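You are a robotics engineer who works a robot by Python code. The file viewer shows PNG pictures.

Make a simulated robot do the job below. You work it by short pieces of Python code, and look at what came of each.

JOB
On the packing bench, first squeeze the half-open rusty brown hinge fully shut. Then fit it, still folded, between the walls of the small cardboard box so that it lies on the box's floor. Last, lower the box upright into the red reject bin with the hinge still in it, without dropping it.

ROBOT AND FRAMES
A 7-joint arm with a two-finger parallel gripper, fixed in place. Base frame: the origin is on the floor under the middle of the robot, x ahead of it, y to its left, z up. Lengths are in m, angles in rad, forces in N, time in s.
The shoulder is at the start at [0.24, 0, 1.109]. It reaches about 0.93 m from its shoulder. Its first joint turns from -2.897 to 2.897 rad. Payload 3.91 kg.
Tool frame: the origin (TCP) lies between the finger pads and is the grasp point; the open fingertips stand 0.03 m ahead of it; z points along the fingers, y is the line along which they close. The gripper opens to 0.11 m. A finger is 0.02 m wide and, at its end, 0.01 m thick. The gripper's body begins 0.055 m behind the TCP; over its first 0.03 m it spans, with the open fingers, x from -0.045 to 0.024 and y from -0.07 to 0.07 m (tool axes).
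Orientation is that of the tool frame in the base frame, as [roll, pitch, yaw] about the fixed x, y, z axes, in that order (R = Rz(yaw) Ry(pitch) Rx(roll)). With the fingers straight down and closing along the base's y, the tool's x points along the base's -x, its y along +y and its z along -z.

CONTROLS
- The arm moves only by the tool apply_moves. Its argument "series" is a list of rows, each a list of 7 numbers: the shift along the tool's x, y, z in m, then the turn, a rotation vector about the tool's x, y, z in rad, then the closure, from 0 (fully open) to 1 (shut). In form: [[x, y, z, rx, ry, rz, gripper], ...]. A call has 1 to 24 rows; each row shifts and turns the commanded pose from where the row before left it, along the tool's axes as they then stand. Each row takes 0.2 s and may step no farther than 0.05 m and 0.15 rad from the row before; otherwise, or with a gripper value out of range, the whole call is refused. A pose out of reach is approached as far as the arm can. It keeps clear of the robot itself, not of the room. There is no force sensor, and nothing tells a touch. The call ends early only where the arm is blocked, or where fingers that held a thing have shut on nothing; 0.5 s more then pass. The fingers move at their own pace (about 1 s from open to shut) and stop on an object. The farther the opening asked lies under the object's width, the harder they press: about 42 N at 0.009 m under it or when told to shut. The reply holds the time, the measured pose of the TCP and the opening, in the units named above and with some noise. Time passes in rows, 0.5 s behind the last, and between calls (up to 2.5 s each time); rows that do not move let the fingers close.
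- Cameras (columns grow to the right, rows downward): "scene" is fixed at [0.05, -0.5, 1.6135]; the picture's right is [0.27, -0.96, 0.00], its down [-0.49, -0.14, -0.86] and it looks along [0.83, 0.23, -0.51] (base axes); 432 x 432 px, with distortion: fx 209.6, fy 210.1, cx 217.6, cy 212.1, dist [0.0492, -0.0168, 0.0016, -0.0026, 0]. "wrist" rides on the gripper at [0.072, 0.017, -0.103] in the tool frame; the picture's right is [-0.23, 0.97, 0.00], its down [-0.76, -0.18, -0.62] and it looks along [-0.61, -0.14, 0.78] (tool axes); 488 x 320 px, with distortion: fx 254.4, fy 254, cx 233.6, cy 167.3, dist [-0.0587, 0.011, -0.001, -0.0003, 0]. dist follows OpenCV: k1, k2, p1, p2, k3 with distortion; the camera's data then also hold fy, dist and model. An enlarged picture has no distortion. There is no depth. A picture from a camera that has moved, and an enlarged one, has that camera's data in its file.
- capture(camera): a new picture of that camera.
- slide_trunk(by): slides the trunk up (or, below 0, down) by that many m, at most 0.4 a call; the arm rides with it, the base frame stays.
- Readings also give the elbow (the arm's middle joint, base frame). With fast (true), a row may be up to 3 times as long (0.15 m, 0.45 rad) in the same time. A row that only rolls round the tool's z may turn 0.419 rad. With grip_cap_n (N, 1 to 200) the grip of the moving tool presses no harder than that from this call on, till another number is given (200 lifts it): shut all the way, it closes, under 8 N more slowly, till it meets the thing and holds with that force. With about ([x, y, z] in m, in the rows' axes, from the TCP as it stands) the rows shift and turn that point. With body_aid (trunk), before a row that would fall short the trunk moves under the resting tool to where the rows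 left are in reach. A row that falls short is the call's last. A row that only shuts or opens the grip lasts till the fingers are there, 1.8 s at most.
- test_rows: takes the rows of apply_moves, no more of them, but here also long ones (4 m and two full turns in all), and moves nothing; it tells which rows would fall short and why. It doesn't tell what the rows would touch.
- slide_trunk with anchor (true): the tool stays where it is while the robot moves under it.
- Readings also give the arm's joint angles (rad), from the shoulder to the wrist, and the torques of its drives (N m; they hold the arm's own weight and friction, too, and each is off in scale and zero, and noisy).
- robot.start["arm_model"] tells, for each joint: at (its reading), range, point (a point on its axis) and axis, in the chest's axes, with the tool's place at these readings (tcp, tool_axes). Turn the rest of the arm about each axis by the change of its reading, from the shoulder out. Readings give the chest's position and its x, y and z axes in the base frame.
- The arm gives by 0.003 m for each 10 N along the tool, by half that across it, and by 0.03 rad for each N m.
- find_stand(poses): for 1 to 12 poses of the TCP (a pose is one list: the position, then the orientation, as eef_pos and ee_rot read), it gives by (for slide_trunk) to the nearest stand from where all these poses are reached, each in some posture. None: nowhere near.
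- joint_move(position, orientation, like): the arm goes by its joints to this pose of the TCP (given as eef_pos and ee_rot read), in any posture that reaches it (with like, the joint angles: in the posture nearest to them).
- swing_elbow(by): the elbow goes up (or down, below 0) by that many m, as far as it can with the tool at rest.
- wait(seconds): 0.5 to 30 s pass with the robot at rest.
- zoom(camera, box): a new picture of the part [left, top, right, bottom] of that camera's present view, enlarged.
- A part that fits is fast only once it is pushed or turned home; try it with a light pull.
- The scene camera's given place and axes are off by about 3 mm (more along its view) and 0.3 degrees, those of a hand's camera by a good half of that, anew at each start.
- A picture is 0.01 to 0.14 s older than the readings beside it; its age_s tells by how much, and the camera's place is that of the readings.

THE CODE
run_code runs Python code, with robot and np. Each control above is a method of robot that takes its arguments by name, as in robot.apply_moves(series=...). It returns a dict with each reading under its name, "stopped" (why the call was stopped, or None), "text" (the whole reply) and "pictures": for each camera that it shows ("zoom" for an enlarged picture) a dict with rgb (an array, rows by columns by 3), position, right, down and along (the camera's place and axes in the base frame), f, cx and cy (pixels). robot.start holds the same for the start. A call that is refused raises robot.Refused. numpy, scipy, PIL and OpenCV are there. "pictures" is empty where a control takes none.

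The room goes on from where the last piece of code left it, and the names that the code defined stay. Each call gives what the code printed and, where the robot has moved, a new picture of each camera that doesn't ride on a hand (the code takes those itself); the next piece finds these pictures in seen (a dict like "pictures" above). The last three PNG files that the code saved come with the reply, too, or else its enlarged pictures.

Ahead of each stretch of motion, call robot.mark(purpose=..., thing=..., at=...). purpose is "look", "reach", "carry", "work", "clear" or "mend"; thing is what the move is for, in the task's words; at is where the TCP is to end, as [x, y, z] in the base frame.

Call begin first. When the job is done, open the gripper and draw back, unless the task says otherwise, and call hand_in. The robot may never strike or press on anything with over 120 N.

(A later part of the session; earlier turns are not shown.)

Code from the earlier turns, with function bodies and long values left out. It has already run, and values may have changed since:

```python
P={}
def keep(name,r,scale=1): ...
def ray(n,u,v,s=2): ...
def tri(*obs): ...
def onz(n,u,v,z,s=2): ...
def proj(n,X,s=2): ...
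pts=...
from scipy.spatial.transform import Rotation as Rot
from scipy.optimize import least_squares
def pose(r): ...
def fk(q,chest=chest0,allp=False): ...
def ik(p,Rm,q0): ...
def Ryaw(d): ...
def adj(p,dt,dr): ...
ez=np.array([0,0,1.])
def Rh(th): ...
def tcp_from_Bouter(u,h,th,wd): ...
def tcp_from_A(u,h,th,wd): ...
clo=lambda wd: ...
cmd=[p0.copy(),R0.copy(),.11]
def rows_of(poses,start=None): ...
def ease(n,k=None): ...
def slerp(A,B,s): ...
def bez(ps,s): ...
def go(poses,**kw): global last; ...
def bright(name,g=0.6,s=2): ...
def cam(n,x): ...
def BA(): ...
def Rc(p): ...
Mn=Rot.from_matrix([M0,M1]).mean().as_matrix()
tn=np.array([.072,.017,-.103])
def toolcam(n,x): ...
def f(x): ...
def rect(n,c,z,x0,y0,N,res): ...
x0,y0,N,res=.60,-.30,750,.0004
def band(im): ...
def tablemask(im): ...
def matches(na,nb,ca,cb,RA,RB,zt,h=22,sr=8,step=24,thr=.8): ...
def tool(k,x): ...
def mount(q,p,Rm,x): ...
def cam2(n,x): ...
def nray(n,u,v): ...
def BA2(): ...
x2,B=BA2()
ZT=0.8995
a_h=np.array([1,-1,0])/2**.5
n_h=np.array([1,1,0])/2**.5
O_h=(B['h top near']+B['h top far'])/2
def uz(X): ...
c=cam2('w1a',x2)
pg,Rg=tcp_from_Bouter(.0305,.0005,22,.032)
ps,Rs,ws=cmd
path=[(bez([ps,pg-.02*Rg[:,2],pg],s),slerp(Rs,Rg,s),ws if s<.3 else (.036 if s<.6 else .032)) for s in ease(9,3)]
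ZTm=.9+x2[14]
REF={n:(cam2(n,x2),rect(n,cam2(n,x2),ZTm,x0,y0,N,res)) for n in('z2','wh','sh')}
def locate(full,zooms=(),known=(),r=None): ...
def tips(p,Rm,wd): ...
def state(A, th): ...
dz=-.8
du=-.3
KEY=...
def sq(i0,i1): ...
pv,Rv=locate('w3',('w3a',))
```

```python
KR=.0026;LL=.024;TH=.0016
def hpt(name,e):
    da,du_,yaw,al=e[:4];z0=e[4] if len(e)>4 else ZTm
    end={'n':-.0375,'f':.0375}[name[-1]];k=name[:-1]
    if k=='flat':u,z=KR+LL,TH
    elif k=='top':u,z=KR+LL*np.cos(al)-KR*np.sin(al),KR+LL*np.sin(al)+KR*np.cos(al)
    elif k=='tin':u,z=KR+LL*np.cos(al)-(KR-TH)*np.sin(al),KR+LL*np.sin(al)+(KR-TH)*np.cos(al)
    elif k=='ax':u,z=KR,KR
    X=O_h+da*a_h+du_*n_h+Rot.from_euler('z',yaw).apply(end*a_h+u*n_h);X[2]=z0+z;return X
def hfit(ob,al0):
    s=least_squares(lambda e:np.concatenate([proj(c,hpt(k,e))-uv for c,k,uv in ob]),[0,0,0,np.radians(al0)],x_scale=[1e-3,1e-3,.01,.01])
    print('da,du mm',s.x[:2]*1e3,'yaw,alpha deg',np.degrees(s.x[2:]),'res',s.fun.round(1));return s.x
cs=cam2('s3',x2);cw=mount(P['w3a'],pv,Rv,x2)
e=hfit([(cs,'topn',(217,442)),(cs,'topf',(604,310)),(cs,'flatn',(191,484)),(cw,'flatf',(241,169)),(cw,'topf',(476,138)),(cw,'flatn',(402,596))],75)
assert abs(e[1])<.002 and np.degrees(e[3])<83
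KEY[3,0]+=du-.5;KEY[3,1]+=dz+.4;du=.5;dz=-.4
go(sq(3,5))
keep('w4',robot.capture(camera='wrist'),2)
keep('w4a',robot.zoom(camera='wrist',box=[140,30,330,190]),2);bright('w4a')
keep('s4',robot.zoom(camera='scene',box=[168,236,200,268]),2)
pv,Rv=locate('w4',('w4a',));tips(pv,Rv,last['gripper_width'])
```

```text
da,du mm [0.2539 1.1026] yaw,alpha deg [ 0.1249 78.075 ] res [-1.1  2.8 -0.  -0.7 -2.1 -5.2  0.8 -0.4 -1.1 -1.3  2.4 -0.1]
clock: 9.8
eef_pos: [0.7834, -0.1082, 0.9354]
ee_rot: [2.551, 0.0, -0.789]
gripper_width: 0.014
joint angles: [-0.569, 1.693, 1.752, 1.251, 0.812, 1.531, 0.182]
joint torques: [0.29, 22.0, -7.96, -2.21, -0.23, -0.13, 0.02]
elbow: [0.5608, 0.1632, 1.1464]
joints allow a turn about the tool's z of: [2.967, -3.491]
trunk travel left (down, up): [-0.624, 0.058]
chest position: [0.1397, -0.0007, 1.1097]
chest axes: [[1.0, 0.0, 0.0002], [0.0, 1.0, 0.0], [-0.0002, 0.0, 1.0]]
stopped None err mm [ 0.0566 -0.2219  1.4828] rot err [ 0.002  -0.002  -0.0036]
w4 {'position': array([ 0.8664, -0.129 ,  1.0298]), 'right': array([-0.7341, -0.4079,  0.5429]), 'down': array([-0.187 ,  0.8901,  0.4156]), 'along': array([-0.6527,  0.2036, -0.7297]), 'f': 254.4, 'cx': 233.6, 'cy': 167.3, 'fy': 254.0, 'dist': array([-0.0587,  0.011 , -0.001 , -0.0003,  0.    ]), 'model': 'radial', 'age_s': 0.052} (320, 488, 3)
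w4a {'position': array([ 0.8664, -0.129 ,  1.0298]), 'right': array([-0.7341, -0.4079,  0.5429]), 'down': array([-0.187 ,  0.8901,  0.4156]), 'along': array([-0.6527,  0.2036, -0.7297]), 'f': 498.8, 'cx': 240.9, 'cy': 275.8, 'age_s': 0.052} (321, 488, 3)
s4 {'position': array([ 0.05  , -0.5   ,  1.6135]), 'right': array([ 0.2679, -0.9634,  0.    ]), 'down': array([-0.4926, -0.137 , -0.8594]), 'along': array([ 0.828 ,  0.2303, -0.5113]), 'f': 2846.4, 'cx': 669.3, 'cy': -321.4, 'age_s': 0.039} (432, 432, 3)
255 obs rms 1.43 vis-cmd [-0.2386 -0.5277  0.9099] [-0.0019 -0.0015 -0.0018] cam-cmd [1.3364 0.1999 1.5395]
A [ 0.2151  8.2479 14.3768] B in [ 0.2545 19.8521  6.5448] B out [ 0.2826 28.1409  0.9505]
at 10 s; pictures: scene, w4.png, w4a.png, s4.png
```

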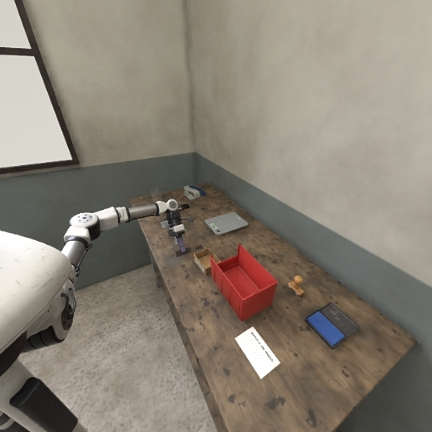

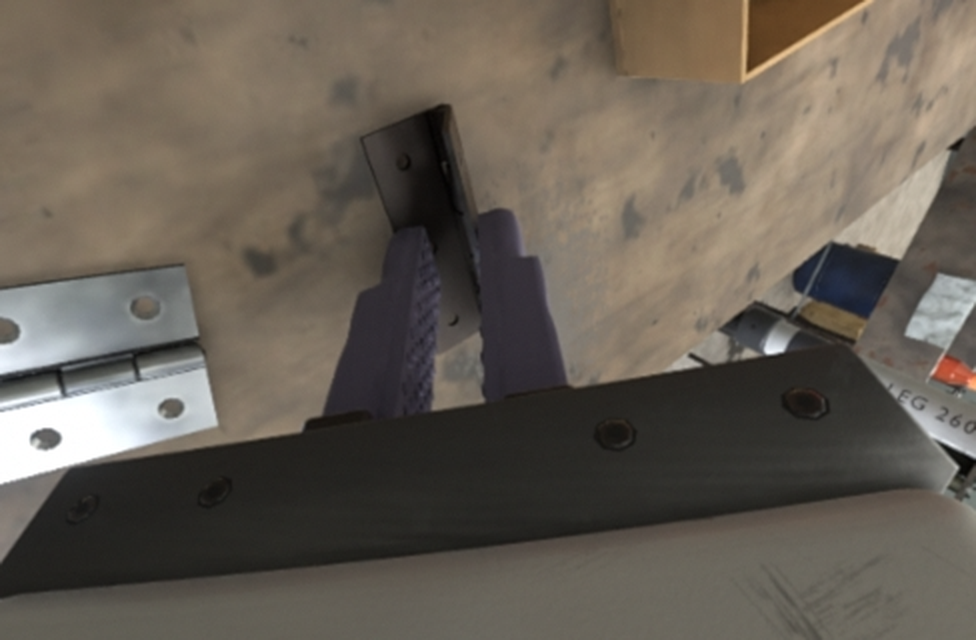

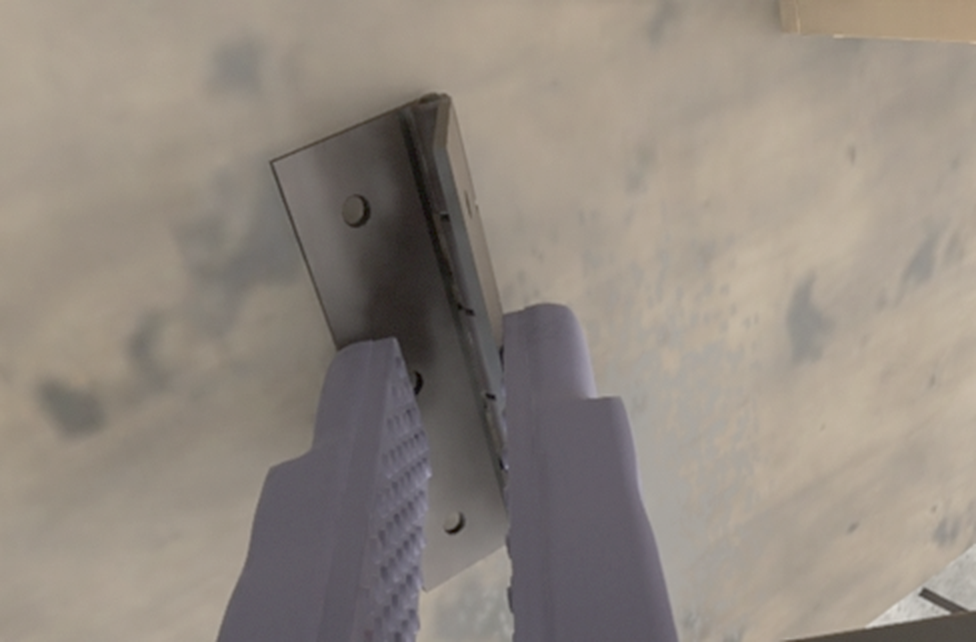

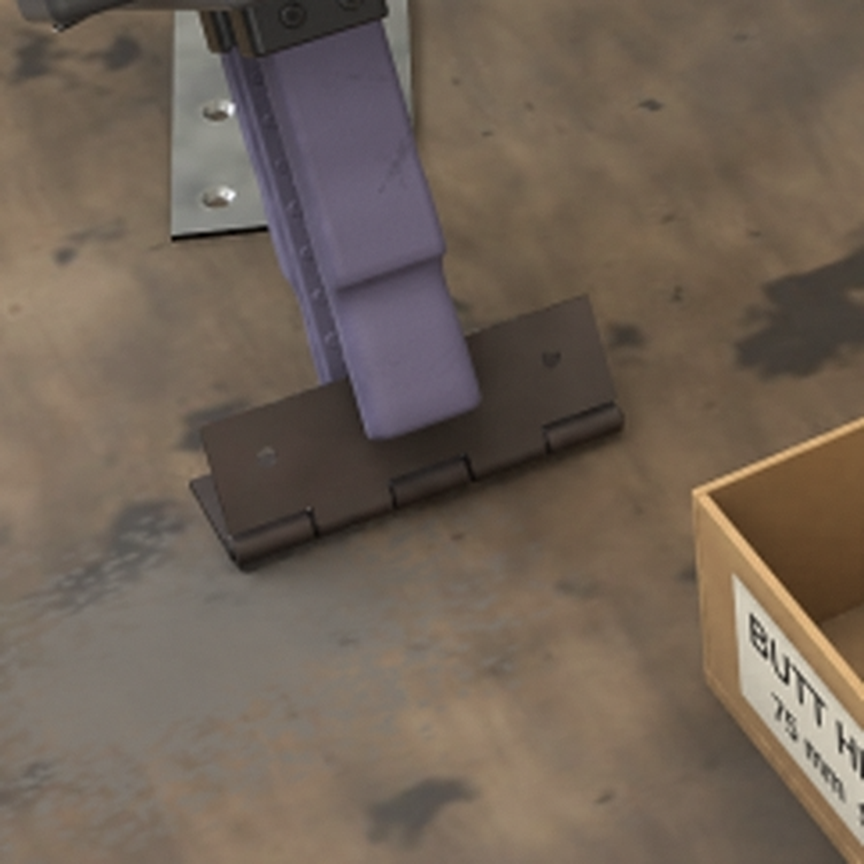

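```python
cs=cam2('s4',x2);cw=mount(P['w4a'],pv,Rv,x2)
e=hfit([(cs,'topn',(201,429)),(cs,'topf',(587,296)),(cs,'flatn',(191,484)),(cw,'flatf',(271,162)),(cw,'topf',(445,146))],55)
assert abs(e[1])<.002
K=np.array([KR*1e3+e[1]*1e3,KR*1e3]);wd=.0145
A0=uz(cmd[0]+cmd[1]@[0,wd/2,.03])[1:];d=A0-K;r0=np.sqrt(d@d-2.6**2);al0=np.arctan2(d[1],d[0])-np.arctan2(2.6,r0);print(A0,r0,np.degrees(al0))
path=[]
for s in ease(11,2):
    al=al0+(np.radians(-15)-al0)*s
    A=K+r0*np.array([np.cos(al),np.sin(al)])+2.6*np.array([-np.sin(al),np.cos(al)])
    th=max(8,np.degrees(np.arcsin((A[1]+.1-1.0*s)/24.5)))
    path.append((*tcp_from_A(A[0]/1e3,A[1]/1e3,th,wd),wd));print(round(np.degrees(al)),round(th,1),end=' ');tips(*path[-1])
go(path)
keep('w5',robot.capture(camera='wrist'),2)
keep('w5a',robot.zoom(camera='wrist',box=[150,30,340,190]),2);bright('w5a')
keep('s5',robot.zoom(camera='scene',box=[168,236,200,268]),2)
pv,Rv=locate('w5',('w5a',));tips(pv,Rv,last['gripper_width'])
```

```text
da,du mm [0.257  0.5821] yaw,alpha deg [ 0.7629 56.4977] res [ 0.7  1.6 -1.2 -2.2 -1.9 -1.7  1.4  0.4 -0.3 -1.6]
[ 8.5886 13.6002] 11.97812461982223 51.57947582062498
49 33.2 A [ 0.      9.0569 13.3574] B in [ 0.     21.188   5.4147] B out [ 0.     29.5543 -0.063 ]
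44 31.5 A [-0.      9.9599 12.8125] B in [ 0.     22.3231  5.2362] B out [-0.     30.8495  0.0111]
37 28.6 A [ 0.     11.2184 11.8548] B in [ 0.     23.9477  4.911 ] B out [ 0.     32.7265  0.1222]
29 25.4 A [-0.     12.3432 10.7431] B in [-0.     25.4413  4.523 ] B out [ 0.     34.4745  0.2333]
22 21.9 A [ 0.     13.3154  9.4957] B in [ 0.     26.7659  4.0797] B out [ 0.     36.0421  0.3444]
15 18.3 A [-0.     14.1189  8.1336] B in [-0.     27.8885  3.5895] B out [ 0.     37.3847  0.4556]
7 14.4 A [ 0.     14.7404  6.6794] B in [-0.     28.7818  3.0616] B out [-0.     38.4655  0.5667]
0 10.5 A [ 0.     15.1694  5.1572] B in [ 0.     29.425   2.5061] B out [ 0.     39.2564  0.6778]
-8 8 A [-0.     15.3989  3.5925] B in [-0.     29.7578  1.5745] B out [-0.     39.6604  0.1827]
-13 8 A [ 0.     15.439   2.5385] B in [-0.     29.7978  0.5205] B out [-0.     39.7005 -0.8712]
-15 8 A [ 0.     15.425   2.0112] B in [-0.     29.7839 -0.0068] B out [-0.     39.6865 -1.3985]
clock: 12.2
eef_pos: [0.78, -0.1115, 0.933]
ee_rot: [3.006, -0.005, -0.787]
gripper_width: 0.0144
joint angles: [-0.569, 1.899, 1.855, 1.534, 1.08, 1.302, -0.047]
joint torques: [1.98, 17.71, -6.74, -2.48, -0.1, -0.59, -0.07]
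elbow: [0.5482, 0.157, 1.2156]
joints allow a turn about the tool's z of: [3.142, -3.142]
trunk travel left (down, up): [-0.624, 0.058]
chest position: [0.1394, -0.0005, 1.1093]
chest axes: [[1.0, 0.0, 0.0006], [0.0, 1.0, -0.0002], [-0.0006, 0.0002, 1.0]]
stopped None err mm [-0.0941 -0.2725  2.7897] rot err [-0.0007 -0.0064 -0.0016]
w5 {'position': array([ 0.8286, -0.1653,  1.0371]), 'right': array([-0.8438, -0.5202,  0.1315]), 'down': array([-0.3546,  0.7246,  0.591 ]), 'along': array([-0.4027,  0.4521, -0.7959]), 'f': 254.4, 'cx': 233.6, 'cy': 167.3, 'fy': 254.0, 'dist': array([-0.0587,  0.011 , -0.001 , -0.0003,  0.    ]), 'model': 'radial', 'age_s': 0.025} (320, 488, 3)
w5a {'position': array([ 0.8286, -0.1653,  1.0371]), 'right': array([-0.8438, -0.5202,  0.1315]), 'down': array([-0.3546,  0.7246,  0.591 ]), 'along': array([-0.4027,  0.4521, -0.7959]), 'f': 498.3, 'cx': 220.5, 'cy': 275.9, 'age_s': 0.025} (321, 488, 3)
s5 {'position': array([ 0.05  , -0.5   ,  1.6135]), 'right': array([ 0.2679, -0.9634,  0.    ]), 'down': array([-0.4926, -0.137 , -0.8594]), 'along': array([ 0.828 ,  0.2303, -0.5113]), 'f': 2846.4, 'cx': 669.3, 'cy': -321.4, 'age_s': 0.045} (432, 432, 3)
179 obs rms 1.4 vis-cmd [-0.6641 -0.0062  3.0687] [-0.0069 -0.0051 -0.0017] cam-cmd [-0.753  -0.5944  3.242 ]
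A [-0.2415 14.9653  5.0877] B in [-0.1996 29.2227  3.0664] B out [-0.1706 39.1237  1.6628]
at 12 s; pictures: scene, w5.png, w5a.png, s5.png
```

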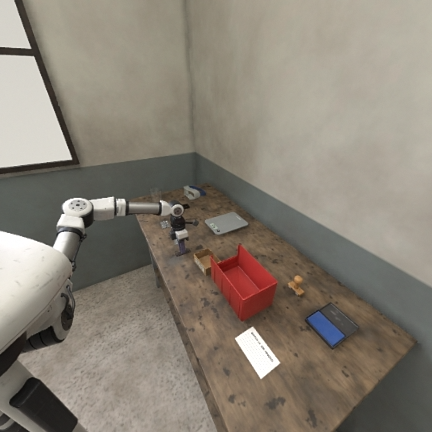

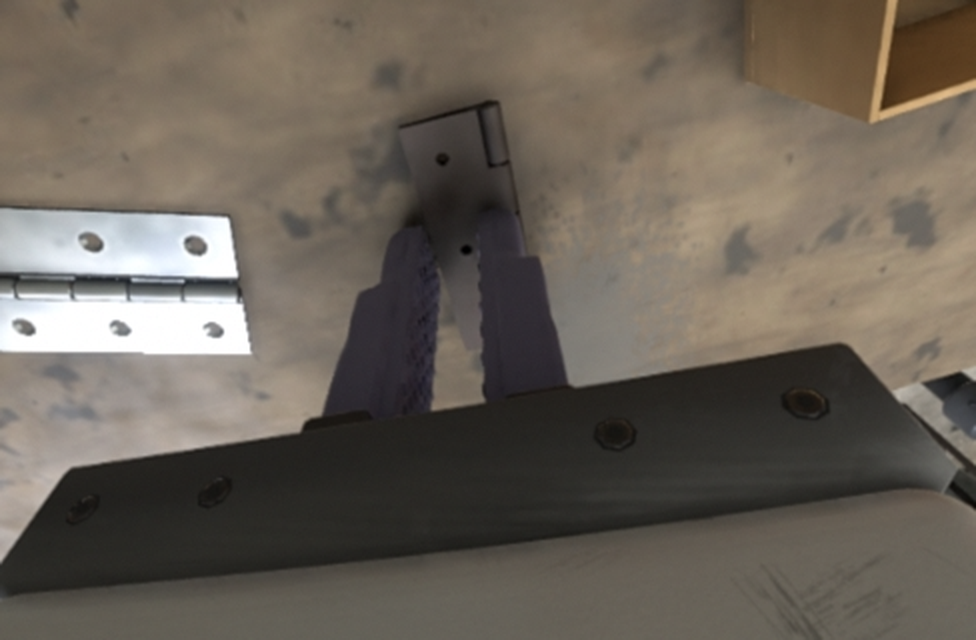

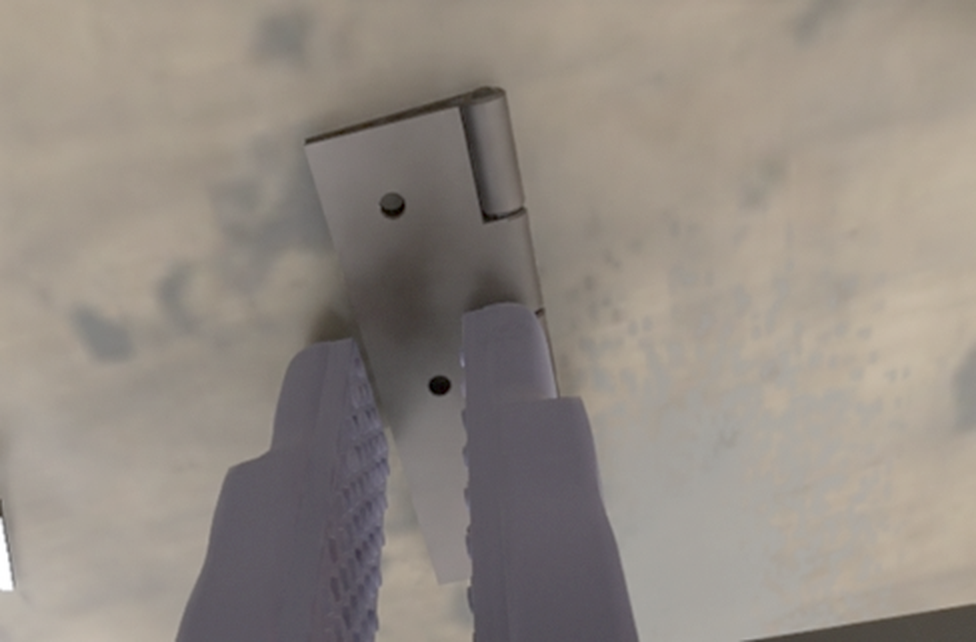

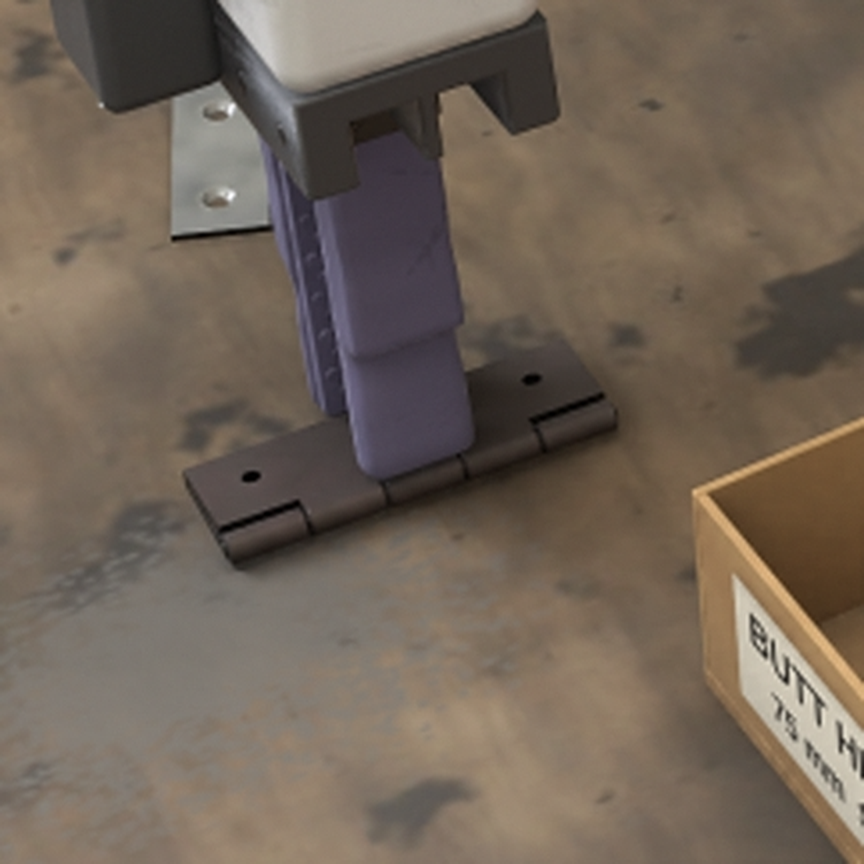

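```python
keep('w5b',robot.zoom(camera='wrist',box=[192,38,262,84]),2);bright('w5b',.5)
keep('s5b',robot.zoom(camera='scene',box=[173,250,183,260]),2);bright('s5b',.5)
```

```text
w5b {'position': array([ 0.8286, -0.1653,  1.0371]), 'right': array([-0.8438, -0.5202,  0.1315]), 'down': array([-0.3546,  0.7246,  0.591 ]), 'along': array([-0.4027,  0.4521, -0.7959]), 'f': 1717.9, 'cx': 289.2, 'cy': 887.2, 'age_s': 0.025} (321, 488, 3)
s5b {'position': array([ 0.05  , -0.5   ,  1.6135]), 'right': array([ 0.2679, -0.9634,  0.    ]), 'down': array([-0.4926, -0.137 , -0.8594]), 'along': array([ 0.828 ,  0.2303, -0.5113]), 'f': 3382.1, 'cx': 851.2, 'cy': -470.2, 'age_s': 0.045} (432, 432, 3)
at 12 s; pictures: w5b.png, s5b.png
```

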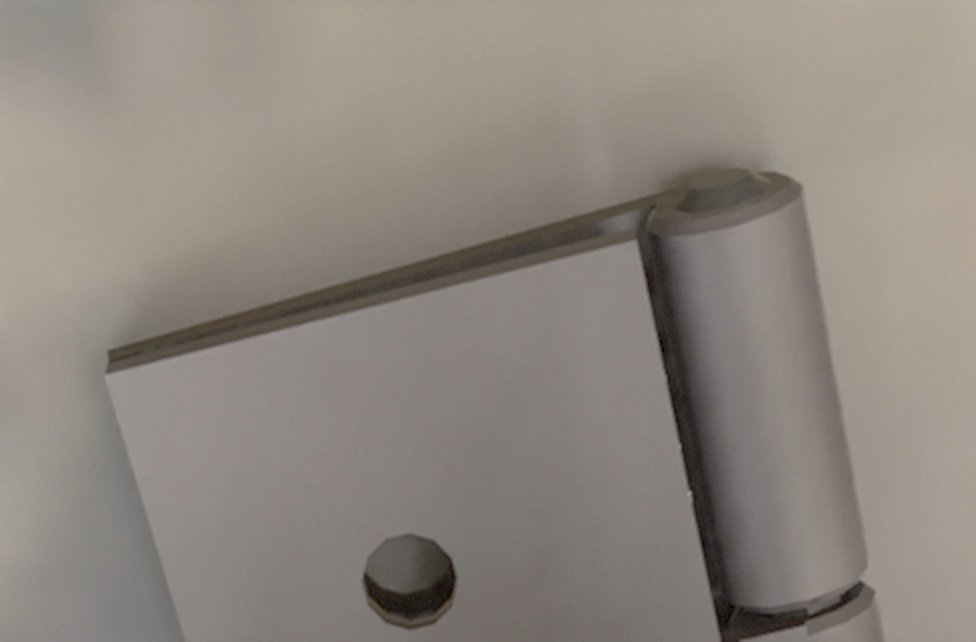

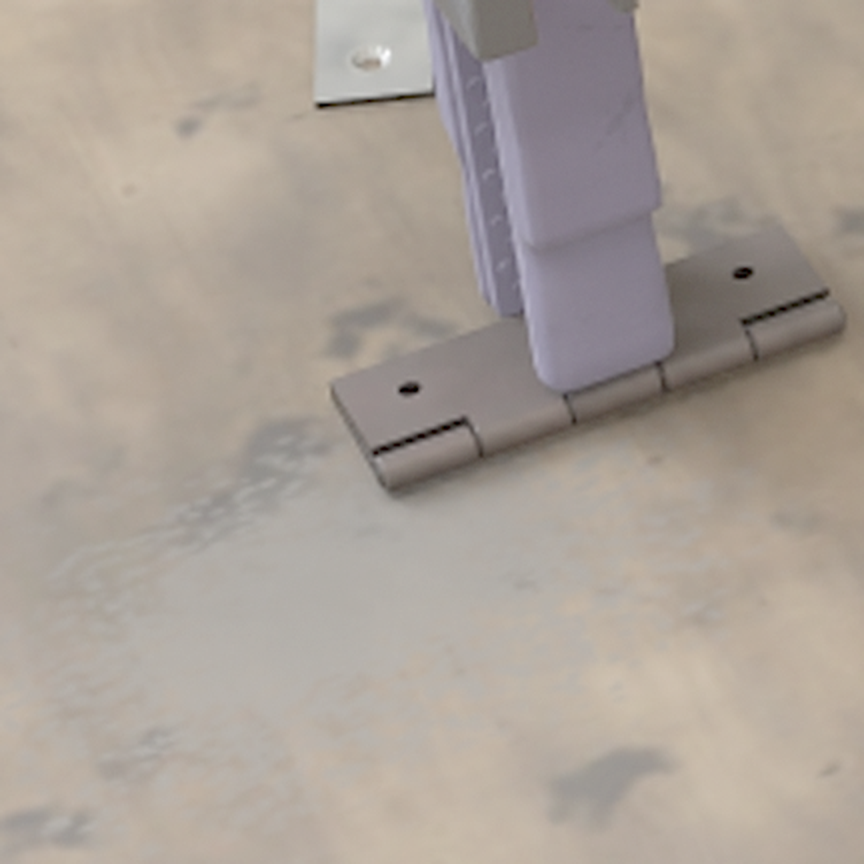

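```python
cs=cam2('s5b',x2);cw=mount(P['w5b'],pv,Rv,x2);cw2=mount(P['w5a'],pv,Rv,x2)
e=hfit([(cs,'topn',(331,382)),(cw,'topf',(105,374)),(cw,'flatf',(108,360)),(cw,'axf',(725,200)),(cw2,'topn',(438,584))],-5)
yaw_h=e[2];cen=O_h+e[0]*a_h+(e[1]+.0133)*n_h;print(cen)
Rg=Rot.from_euler('z',yaw_h).as_matrix()@Rh(0)
ps,Rs,ws=cmd;tip0=ps+Rs@[0,0,.03]
def at_tip(t,Rm,wd): return (np.array(t)-Rm@np.array([0,0,.03]),Rm,wd)
path=[]
for sx,z,sr,wd in((0,.005,.15,.0145),(.1,.010,.45,.0145),(.45,.012,.75,.040),(.85,.012,.95,.040),(1,.010,1,.040),(1,.007,1,.040),(1,.0035,1,.040),(1,.0016,1,.040),(1,.0009,1,.040)):
    t=tip0+(cen-tip0)*sx;t[2]=ZT+z;path.append(at_tip(t,slerp(Rs,Rg,sr),wd))
robot.mark(purpose='reach',thing='folded rusty brown hinge',at=[float(v) for v in path[-1][0]])
go(path,grip_cap_n=15)
keep('w6',robot.capture(camera='wrist'),2)
keep('w6a',robot.zoom(camera='wrist',box=[140,30,330,190]),2);bright('w6a')
keep('s6',robot.zoom(camera='scene',box=[168,236,200,268]),2)
pv,Rv=locate('w6',('w6a',));tips(pv,Rv,last['gripper_width'])
```

```text
da,du mm [-1.0827  2.3271] yaw,alpha deg [-0.4917 -5.629 ] res [-5.9 -0.4 -2.1 -0.6 -2.3  3.8  5.1 -4.  -2.2  0.6]
[ 0.7714 -0.1183  0.8995]
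clock: 14.2
eef_pos: [0.7718, -0.1185, 0.9325]
ee_rot: [3.14, -0.003, -0.794]
gripper_width: 0.0405
joint angles: [-0.565, 1.906, 1.829, 1.628, 1.237, 1.304, -0.182]
joint torques: [-0.08, 20.9, -8.68, -2.83, 0.08, -0.2, -0.05]
elbow: [0.5485, 0.1558, 1.2197]
joints allow a turn about the tool's z of: [3.142, -2.967]
trunk travel left (down, up): [-0.624, 0.058]
chest position: [0.1399, -0.0011, 1.1098]
chest axes: [[1.0, 0.0, 0.0], [0.0, 1.0, 0.0], [0.0, 0.0, 1.0]]
stopped None err mm [ 0.3576 -0.1521  2.1   ] rot err [-0.0033 -0.001  -0.    ]
w6 {'position': array([ 0.8108, -0.1811,  1.0342]), 'right': array([-0.8532, -0.5216,  0.0012]), 'down': array([-0.4091,  0.6706,  0.6188]), 'along': array([-0.3236,  0.5274, -0.7855]), 'f': 254.4, 'cx': 233.6, 'cy': 167.3, 'fy': 254.0, 'dist': array([-0.0587,  0.011 , -0.001 , -0.0003,  0.    ]), 'model': 'radial', 'age_s': 0.029} (320, 488, 3)
w6a {'position': array([ 0.8108, -0.1811,  1.0342]), 'right': array([-0.8532, -0.5216,  0.0012]), 'down': array([-0.4091,  0.6706,  0.6188]), 'along': array([-0.3236,  0.5274, -0.7855]), 'f': 498.8, 'cx': 240.9, 'cy': 275.8, 'age_s': 0.029} (321, 488, 3)
s6 {'position': array([ 0.05  , -0.5   ,  1.6135]), 'right': array([ 0.2679, -0.9634,  0.    ]), 'down': array([-0.4926, -0.137 , -0.8594]), 'along': array([ 0.828 ,  0.2303, -0.5113]), 'f': 2846.4, 'cx': 669.3, 'cy': -321.4, 'age_s': 0.05} (432, 432, 3)
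113 obs rms 1.13 vis-cmd [ 0.4417 -0.0133  1.2502] [-0.0064 -0.0015  0.0005] cam-cmd [0.3811 0.5327 1.3058]
A [-0.7585 -4.4221  2.2193] B in [-0.4297 36.0764  2.0823] B out [-0.3485 46.076   2.0485]
at 14 s; pictures: scene, w6.png, w6a.png, s6.png
```

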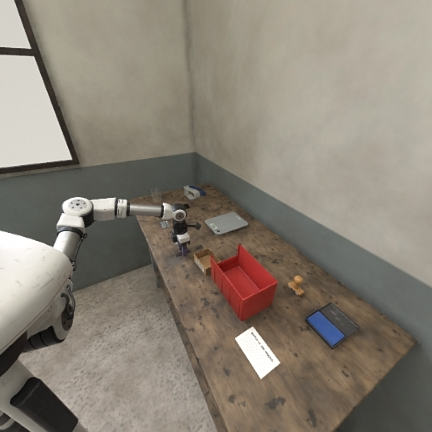

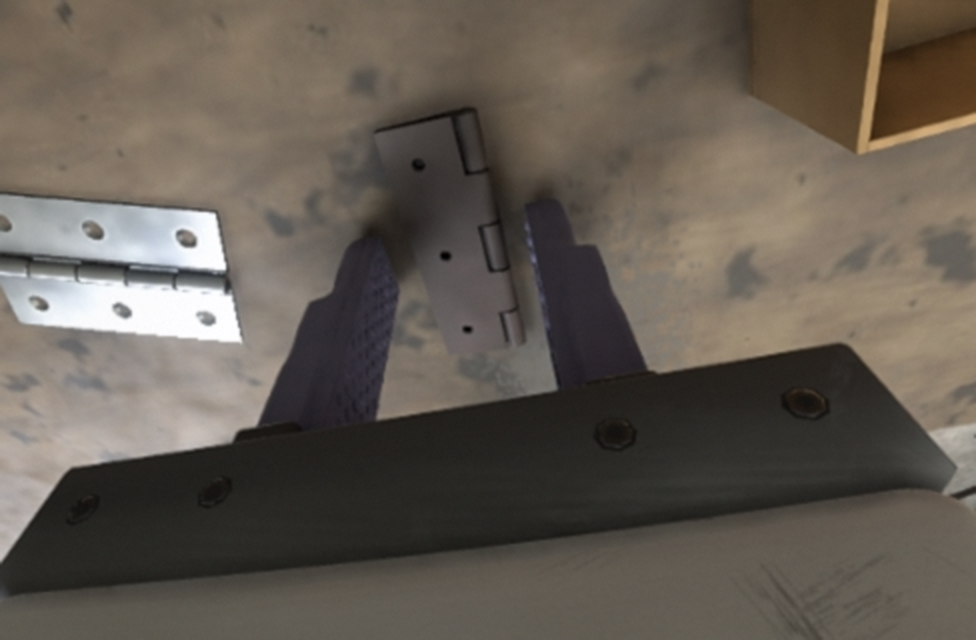

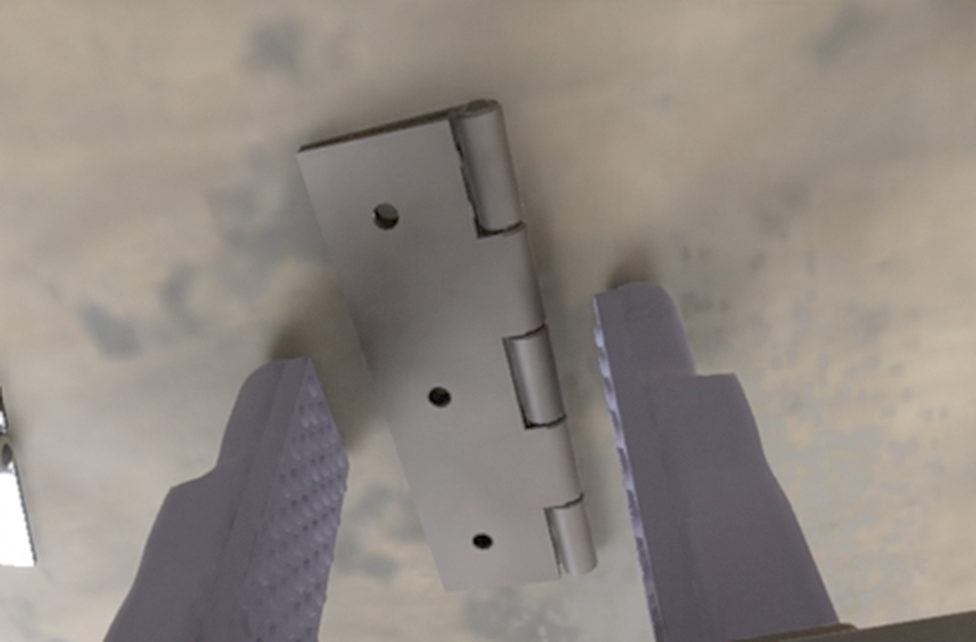

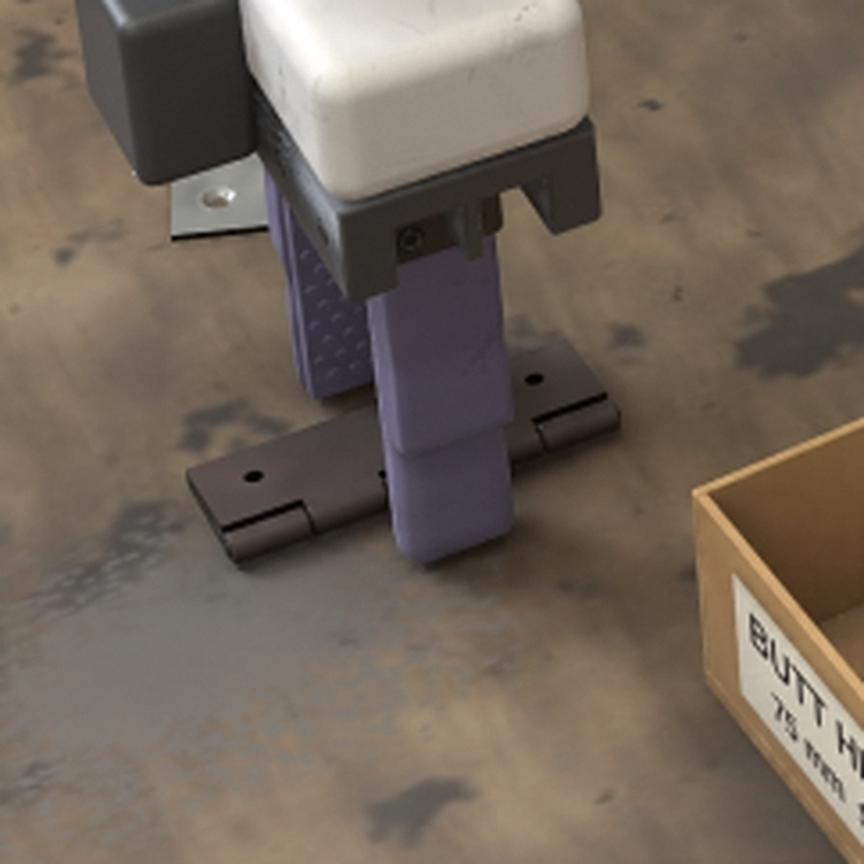

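```python
pg=cmd[0]-.0013*ez-.0005*n_h;Rg=cmd[1]
go([(pg,Rg,.040),(pg,Rg,0.0)],grip_cap_n=15)
keep('w7',robot.capture(camera='wrist'),2)
keep('w7a',robot.zoom(camera='wrist',box=[140,30,330,190]),2);bright('w7a')
keep('w7b',robot.zoom(camera='wrist',box=[180,40,250,86]),2);bright('w7b',.5)
keep('s7',robot.zoom(camera='scene',box=[168,236,200,268]),2)
pv,Rv=locate('w7',('w7a',));tips(pv,Rv,last['gripper_width'])
```

```text
clock: 16.0
eef_pos: [0.7723, -0.1175, 0.9311]
ee_rot: [-3.141, 0.0, -0.795]
gripper_width: 0.0258
joint angles: [-0.562, 1.906, 1.833, 1.63, 1.239, 1.306, -0.185]
joint torques: [0.35, 18.84, -7.85, -2.99, -0.07, -0.06, 0.01]
elbow: [0.5502, 0.1563, 1.2177]
joints allow a turn about the tool's z of: [3.142, -2.967]
trunk travel left (down, up): [-0.624, 0.058]
chest position: [0.1398, -0.0011, 1.1098]
chest axes: [[1.0, 0.0, 0.0002], [0.0, 1.0, 0.0], [-0.0002, 0.0, 1.0]]
stopped None err mm [1.2111 1.2015 2.    ] rot err [ 0.0004 -0.0004 -0.001 ]
w7 {'position': array([ 0.8097, -0.1821,  1.0317]), 'right': array([-0.8535, -0.5211,  0.0001]), 'down': array([-0.4075,  0.6676,  0.6232]), 'along': array([-0.3248,  0.5318, -0.7821]), 'f': 254.4, 'cx': 233.6, 'cy': 167.3, 'fy': 254.0, 'dist': array([-0.0587,  0.011 , -0.001 , -0.0003,  0.    ]), 'model': 'radial', 'age_s': 0.034} (320, 488, 3)
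w7a {'position': array([ 0.8097, -0.1821,  1.0317]), 'right': array([-0.8535, -0.5211,  0.0001]), 'down': array([-0.4075,  0.6676,  0.6232]), 'along': array([-0.3248,  0.5318, -0.7821]), 'f': 498.8, 'cx': 240.9, 'cy': 275.8, 'age_s': 0.034} (321, 488, 3)
w7b {'position': array([ 0.8097, -0.1821,  1.0317]), 'right': array([-0.8535, -0.5211,  0.0001]), 'down': array([-0.4075,  0.6676,  0.6232]), 'along': array([-0.3248,  0.5318, -0.7821]), 'f': 1717.9, 'cx': 371.4, 'cy': 873.8, 'age_s': 0.034} (321, 488, 3)
s7 {'position': array([ 0.05  , -0.5   ,  1.6135]), 'right': array([ 0.2679, -0.9634,  0.    ]), 'down': array([-0.4926, -0.137 , -0.8594]), 'along': array([ 0.828 ,  0.2303, -0.5113]), 'f': 2846.4, 'cx': 669.3, 'cy': -321.4, 'age_s': 0.021} (432, 432, 3)
128 obs rms 1.29 vis-cmd [-0.0708  0.2708  0.6978] [-0.0096 -0.0008  0.0006] cam-cmd [-0.5257  0.4537  0.5197]
A [-1.2069  2.1815  0.3791] B in [-1.0008 27.9802  0.2193] B out [-0.9209 37.9797  0.1573]
at 16 s; pictures: scene, w7a.png, w7b.png, s7.png
```

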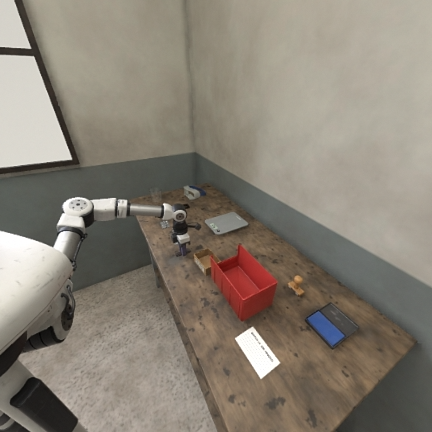

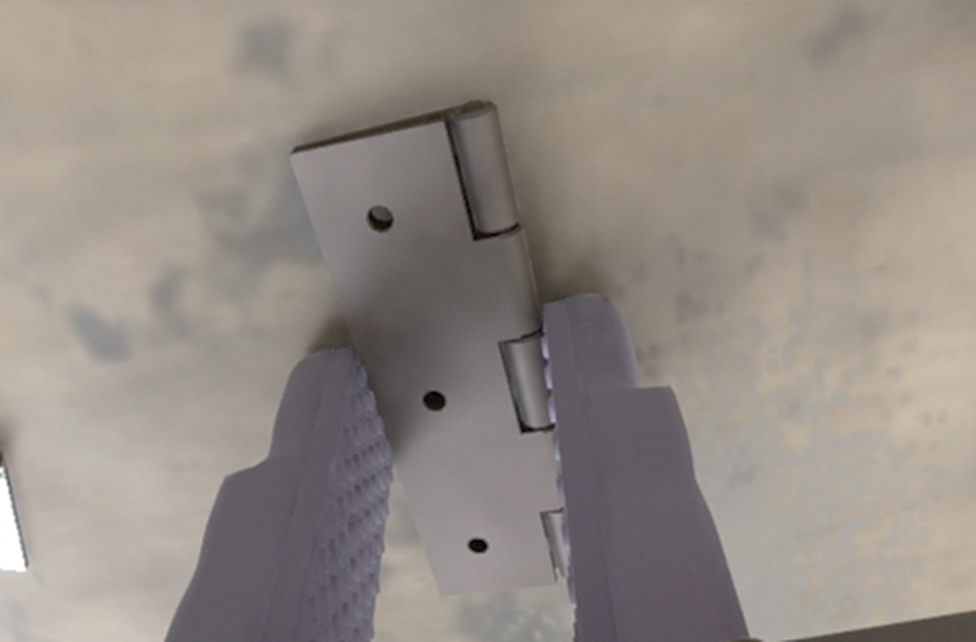

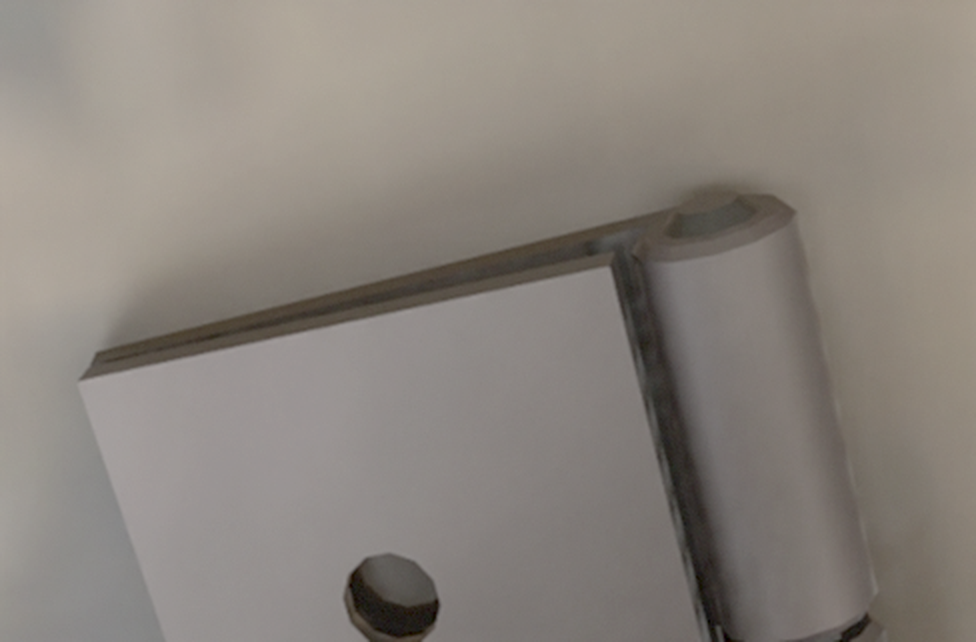

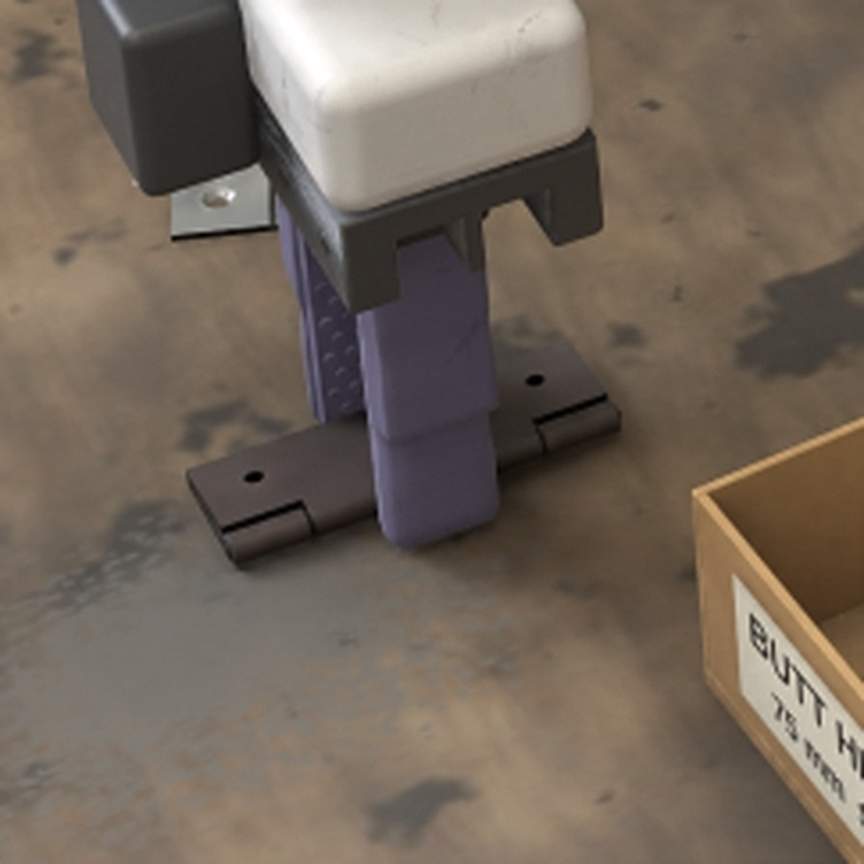

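```python
for k,o in pts.items():
    if k.startswith('bin'):
        B[k],er=tri(*[(cam2(n,x2),u,v) for n,u,v in o]);print(k,B[k],er)
bx=np.array([B['box top '+k] for k in 'ABCD']);bc=bx.mean(0)
bl=bx[0]-bx[3]+bx[1]-bx[2];bl[2]=0;bl/=np.linalg.norm(bl);bw=np.cross(-ez,bl)
print(bc,bl,bw,[((p-bc)@bl,(p-bc)@bw) for p in bx])
print('box floor',tri((cam2('sb',x2),461,265),(cam2('wb',x2),570,448)))
Rb=np.c_[bl,bw,-ez]
ps,Rs,_=cmd;pe=np.r_[bc[:2],.960+.03]
ss=ease(16,3)
path=[(bez([ps,ps+.06*ez,ps+.11*ez+(pe-ps)*[.1,.1,0],pe+.03*ez+(ps-pe)*[.1,.1,0],pe],s),slerp(Rs,Rb,float(np.clip((s-.06)/.94,0,1))),0.) for s in ss]
for q,Q,_ in path:
    cs_=np.array([q+Q@[sx*.0375,sy*.024,.03] for sx in(-1,1) for sy in(-1,1)])
    print(round(cs_[0,2],3),'gap to box end',round(((cs_-bc)@bl).min()-.055,3))
rows=np.array(rows_of(path));print(np.linalg.norm(rows[:,:3],axis=1).max(),np.linalg.norm(rows[:,3:6],axis=1).max())
print(robot.test_rows(series=rows.tolist()+[[0,0,.03,0,0,0,1]]*2)['text'])
```

```text
bin top near right [ 0.4958 -0.4624  1.0238] [0.0001, 0.0001]
bin top far right [ 0.599  -0.5657  1.0233] [0.0002, 0.0002]
bin top far left [ 0.7621 -0.399   1.0237] [0.0003, 0.0003]
bin top near left [ 0.66   -0.2986  1.0223] [0.0008, 0.0008]
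bin bot near right [ 0.5011 -0.4638  0.9004] [0.0003, 0.0003]
bin bot near left [ 0.6594 -0.3033  0.8998] [0.0006, 0.0006]
bin floor far left [ 0.7554 -0.4029  0.9036] [0.0004, 0.0004]
[ 0.7272 -0.2609  0.9439] [0.6518 0.7584 0.    ] [ 0.7584 -0.6518  0.    ] [(np.float64(0.05429346569454759), np.float64(-0.04006407709900969)), (np.float64(0.0543907671859116), np.float64(0.04006407709900982)), (np.float64(-0.05490081808854312), np.float64(0.03945224116070442)), (np.float64(-0.053783414791916034), np.float64(-0.03945224116070428))]
box floor (array([ 0.7911, -0.2458,  0.903 ]), [0.0, 0.0])
0.904 gap to box end 0.054
0.913 gap to box end 0.054
0.926 gap to box end 0.055
0.942 gap to box end 0.047
0.955 gap to box end 0.037
0.967 gap to box end 0.025
0.976 gap to box end 0.011
0.982 gap to box end -0.005
0.985 gap to box end -0.022
0.986 gap to box end -0.04
0.984 gap to box end -0.057
0.979 gap to box end -0.072
0.973 gap to box end -0.084
0.967 gap to box end -0.09
0.962 gap to box end -0.092
0.96 gap to box end -0.092
0.018685886501800773 0.13541459567371328
every row is in reach
at 16 s; pictures: scene
```

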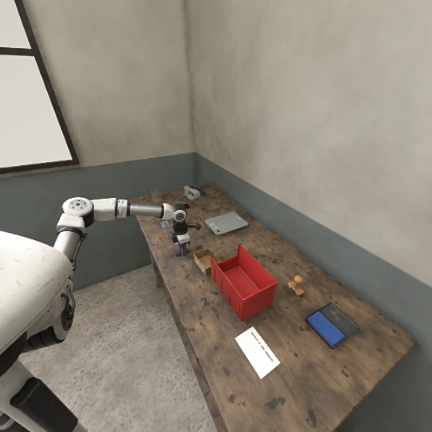

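```python
robot.mark(purpose='carry',thing='folded rusty brown hinge',at=[float(bc[0]),float(bc[1]),.932])
go(path)
keep('w8',robot.capture(camera='wrist'),2)
keep('w8a',robot.zoom(camera='wrist',box=[110,20,350,205]),2)
keep('s8',robot.zoom(camera='scene',box=[170,210,245,285]),2)
```

```text
clock: 19.6
eef_pos: [0.7275, -0.2608, 0.9894]
ee_rot: [3.141, -0.002, 0.865]
gripper_width: 0.0257
joint angles: [-0.297, 1.922, 1.707, 1.571, 1.22, 1.443, -2.093]
joint torques: [-0.1, 21.34, -9.13, -2.97, 0.14, -0.15, -0.04]
elbow: [0.5743, 0.0652, 1.2272]
joints allow a turn about the tool's z of: [5.061, -1.047]
trunk travel left (down, up): [-0.624, 0.058]
chest position: [0.1399, -0.0011, 1.1099]
chest axes: [[1.0, 0.0, -0.0001], [0.0, 1.0, 0.0], [0.0001, 0.0, 1.0]]
stopped None err mm [ 0.27    0.0693 -0.6   ] rot err [ 0.0011 -0.0018  0.0042]
w8 {'position': array([ 0.7875, -0.2177,  1.0915]), 'right': array([ 0.5918, -0.8061,  0.0009]), 'down': array([-0.6325, -0.4636,  0.6205]), 'along': array([-0.4998, -0.3677, -0.7842]), 'f': 254.4, 'cx': 233.6, 'cy': 167.3, 'fy': 254.0, 'dist': array([-0.0587,  0.011 , -0.001 , -0.0003,  0.    ]), 'model': 'radial', 'age_s': 0.042} (320, 488, 3)
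w8a {'position': array([ 0.7875, -0.2177,  1.0915]), 'right': array([ 0.5918, -0.8061,  0.0009]), 'down': array([-0.6325, -0.4636,  0.6205]), 'along': array([-0.4998, -0.3677, -0.7842]), 'f': 429.1, 'cx': 250.2, 'cy': 256.2, 'age_s': 0.042} (321, 488, 3)
s8 {'position': array([ 0.05  , -0.5   ,  1.6135]), 'right': array([ 0.2679, -0.9634,  0.    ]), 'down': array([-0.4926, -0.137 , -0.8594]), 'along': array([ 0.828 ,  0.2303, -0.5113]), 'f': 1210.5, 'cx': 273.6, 'cy': 13.6, 'age_s': 0.03} (432, 432, 3)
at 20 s; pictures: scene, w8.png, w8a.png, s8.png
```

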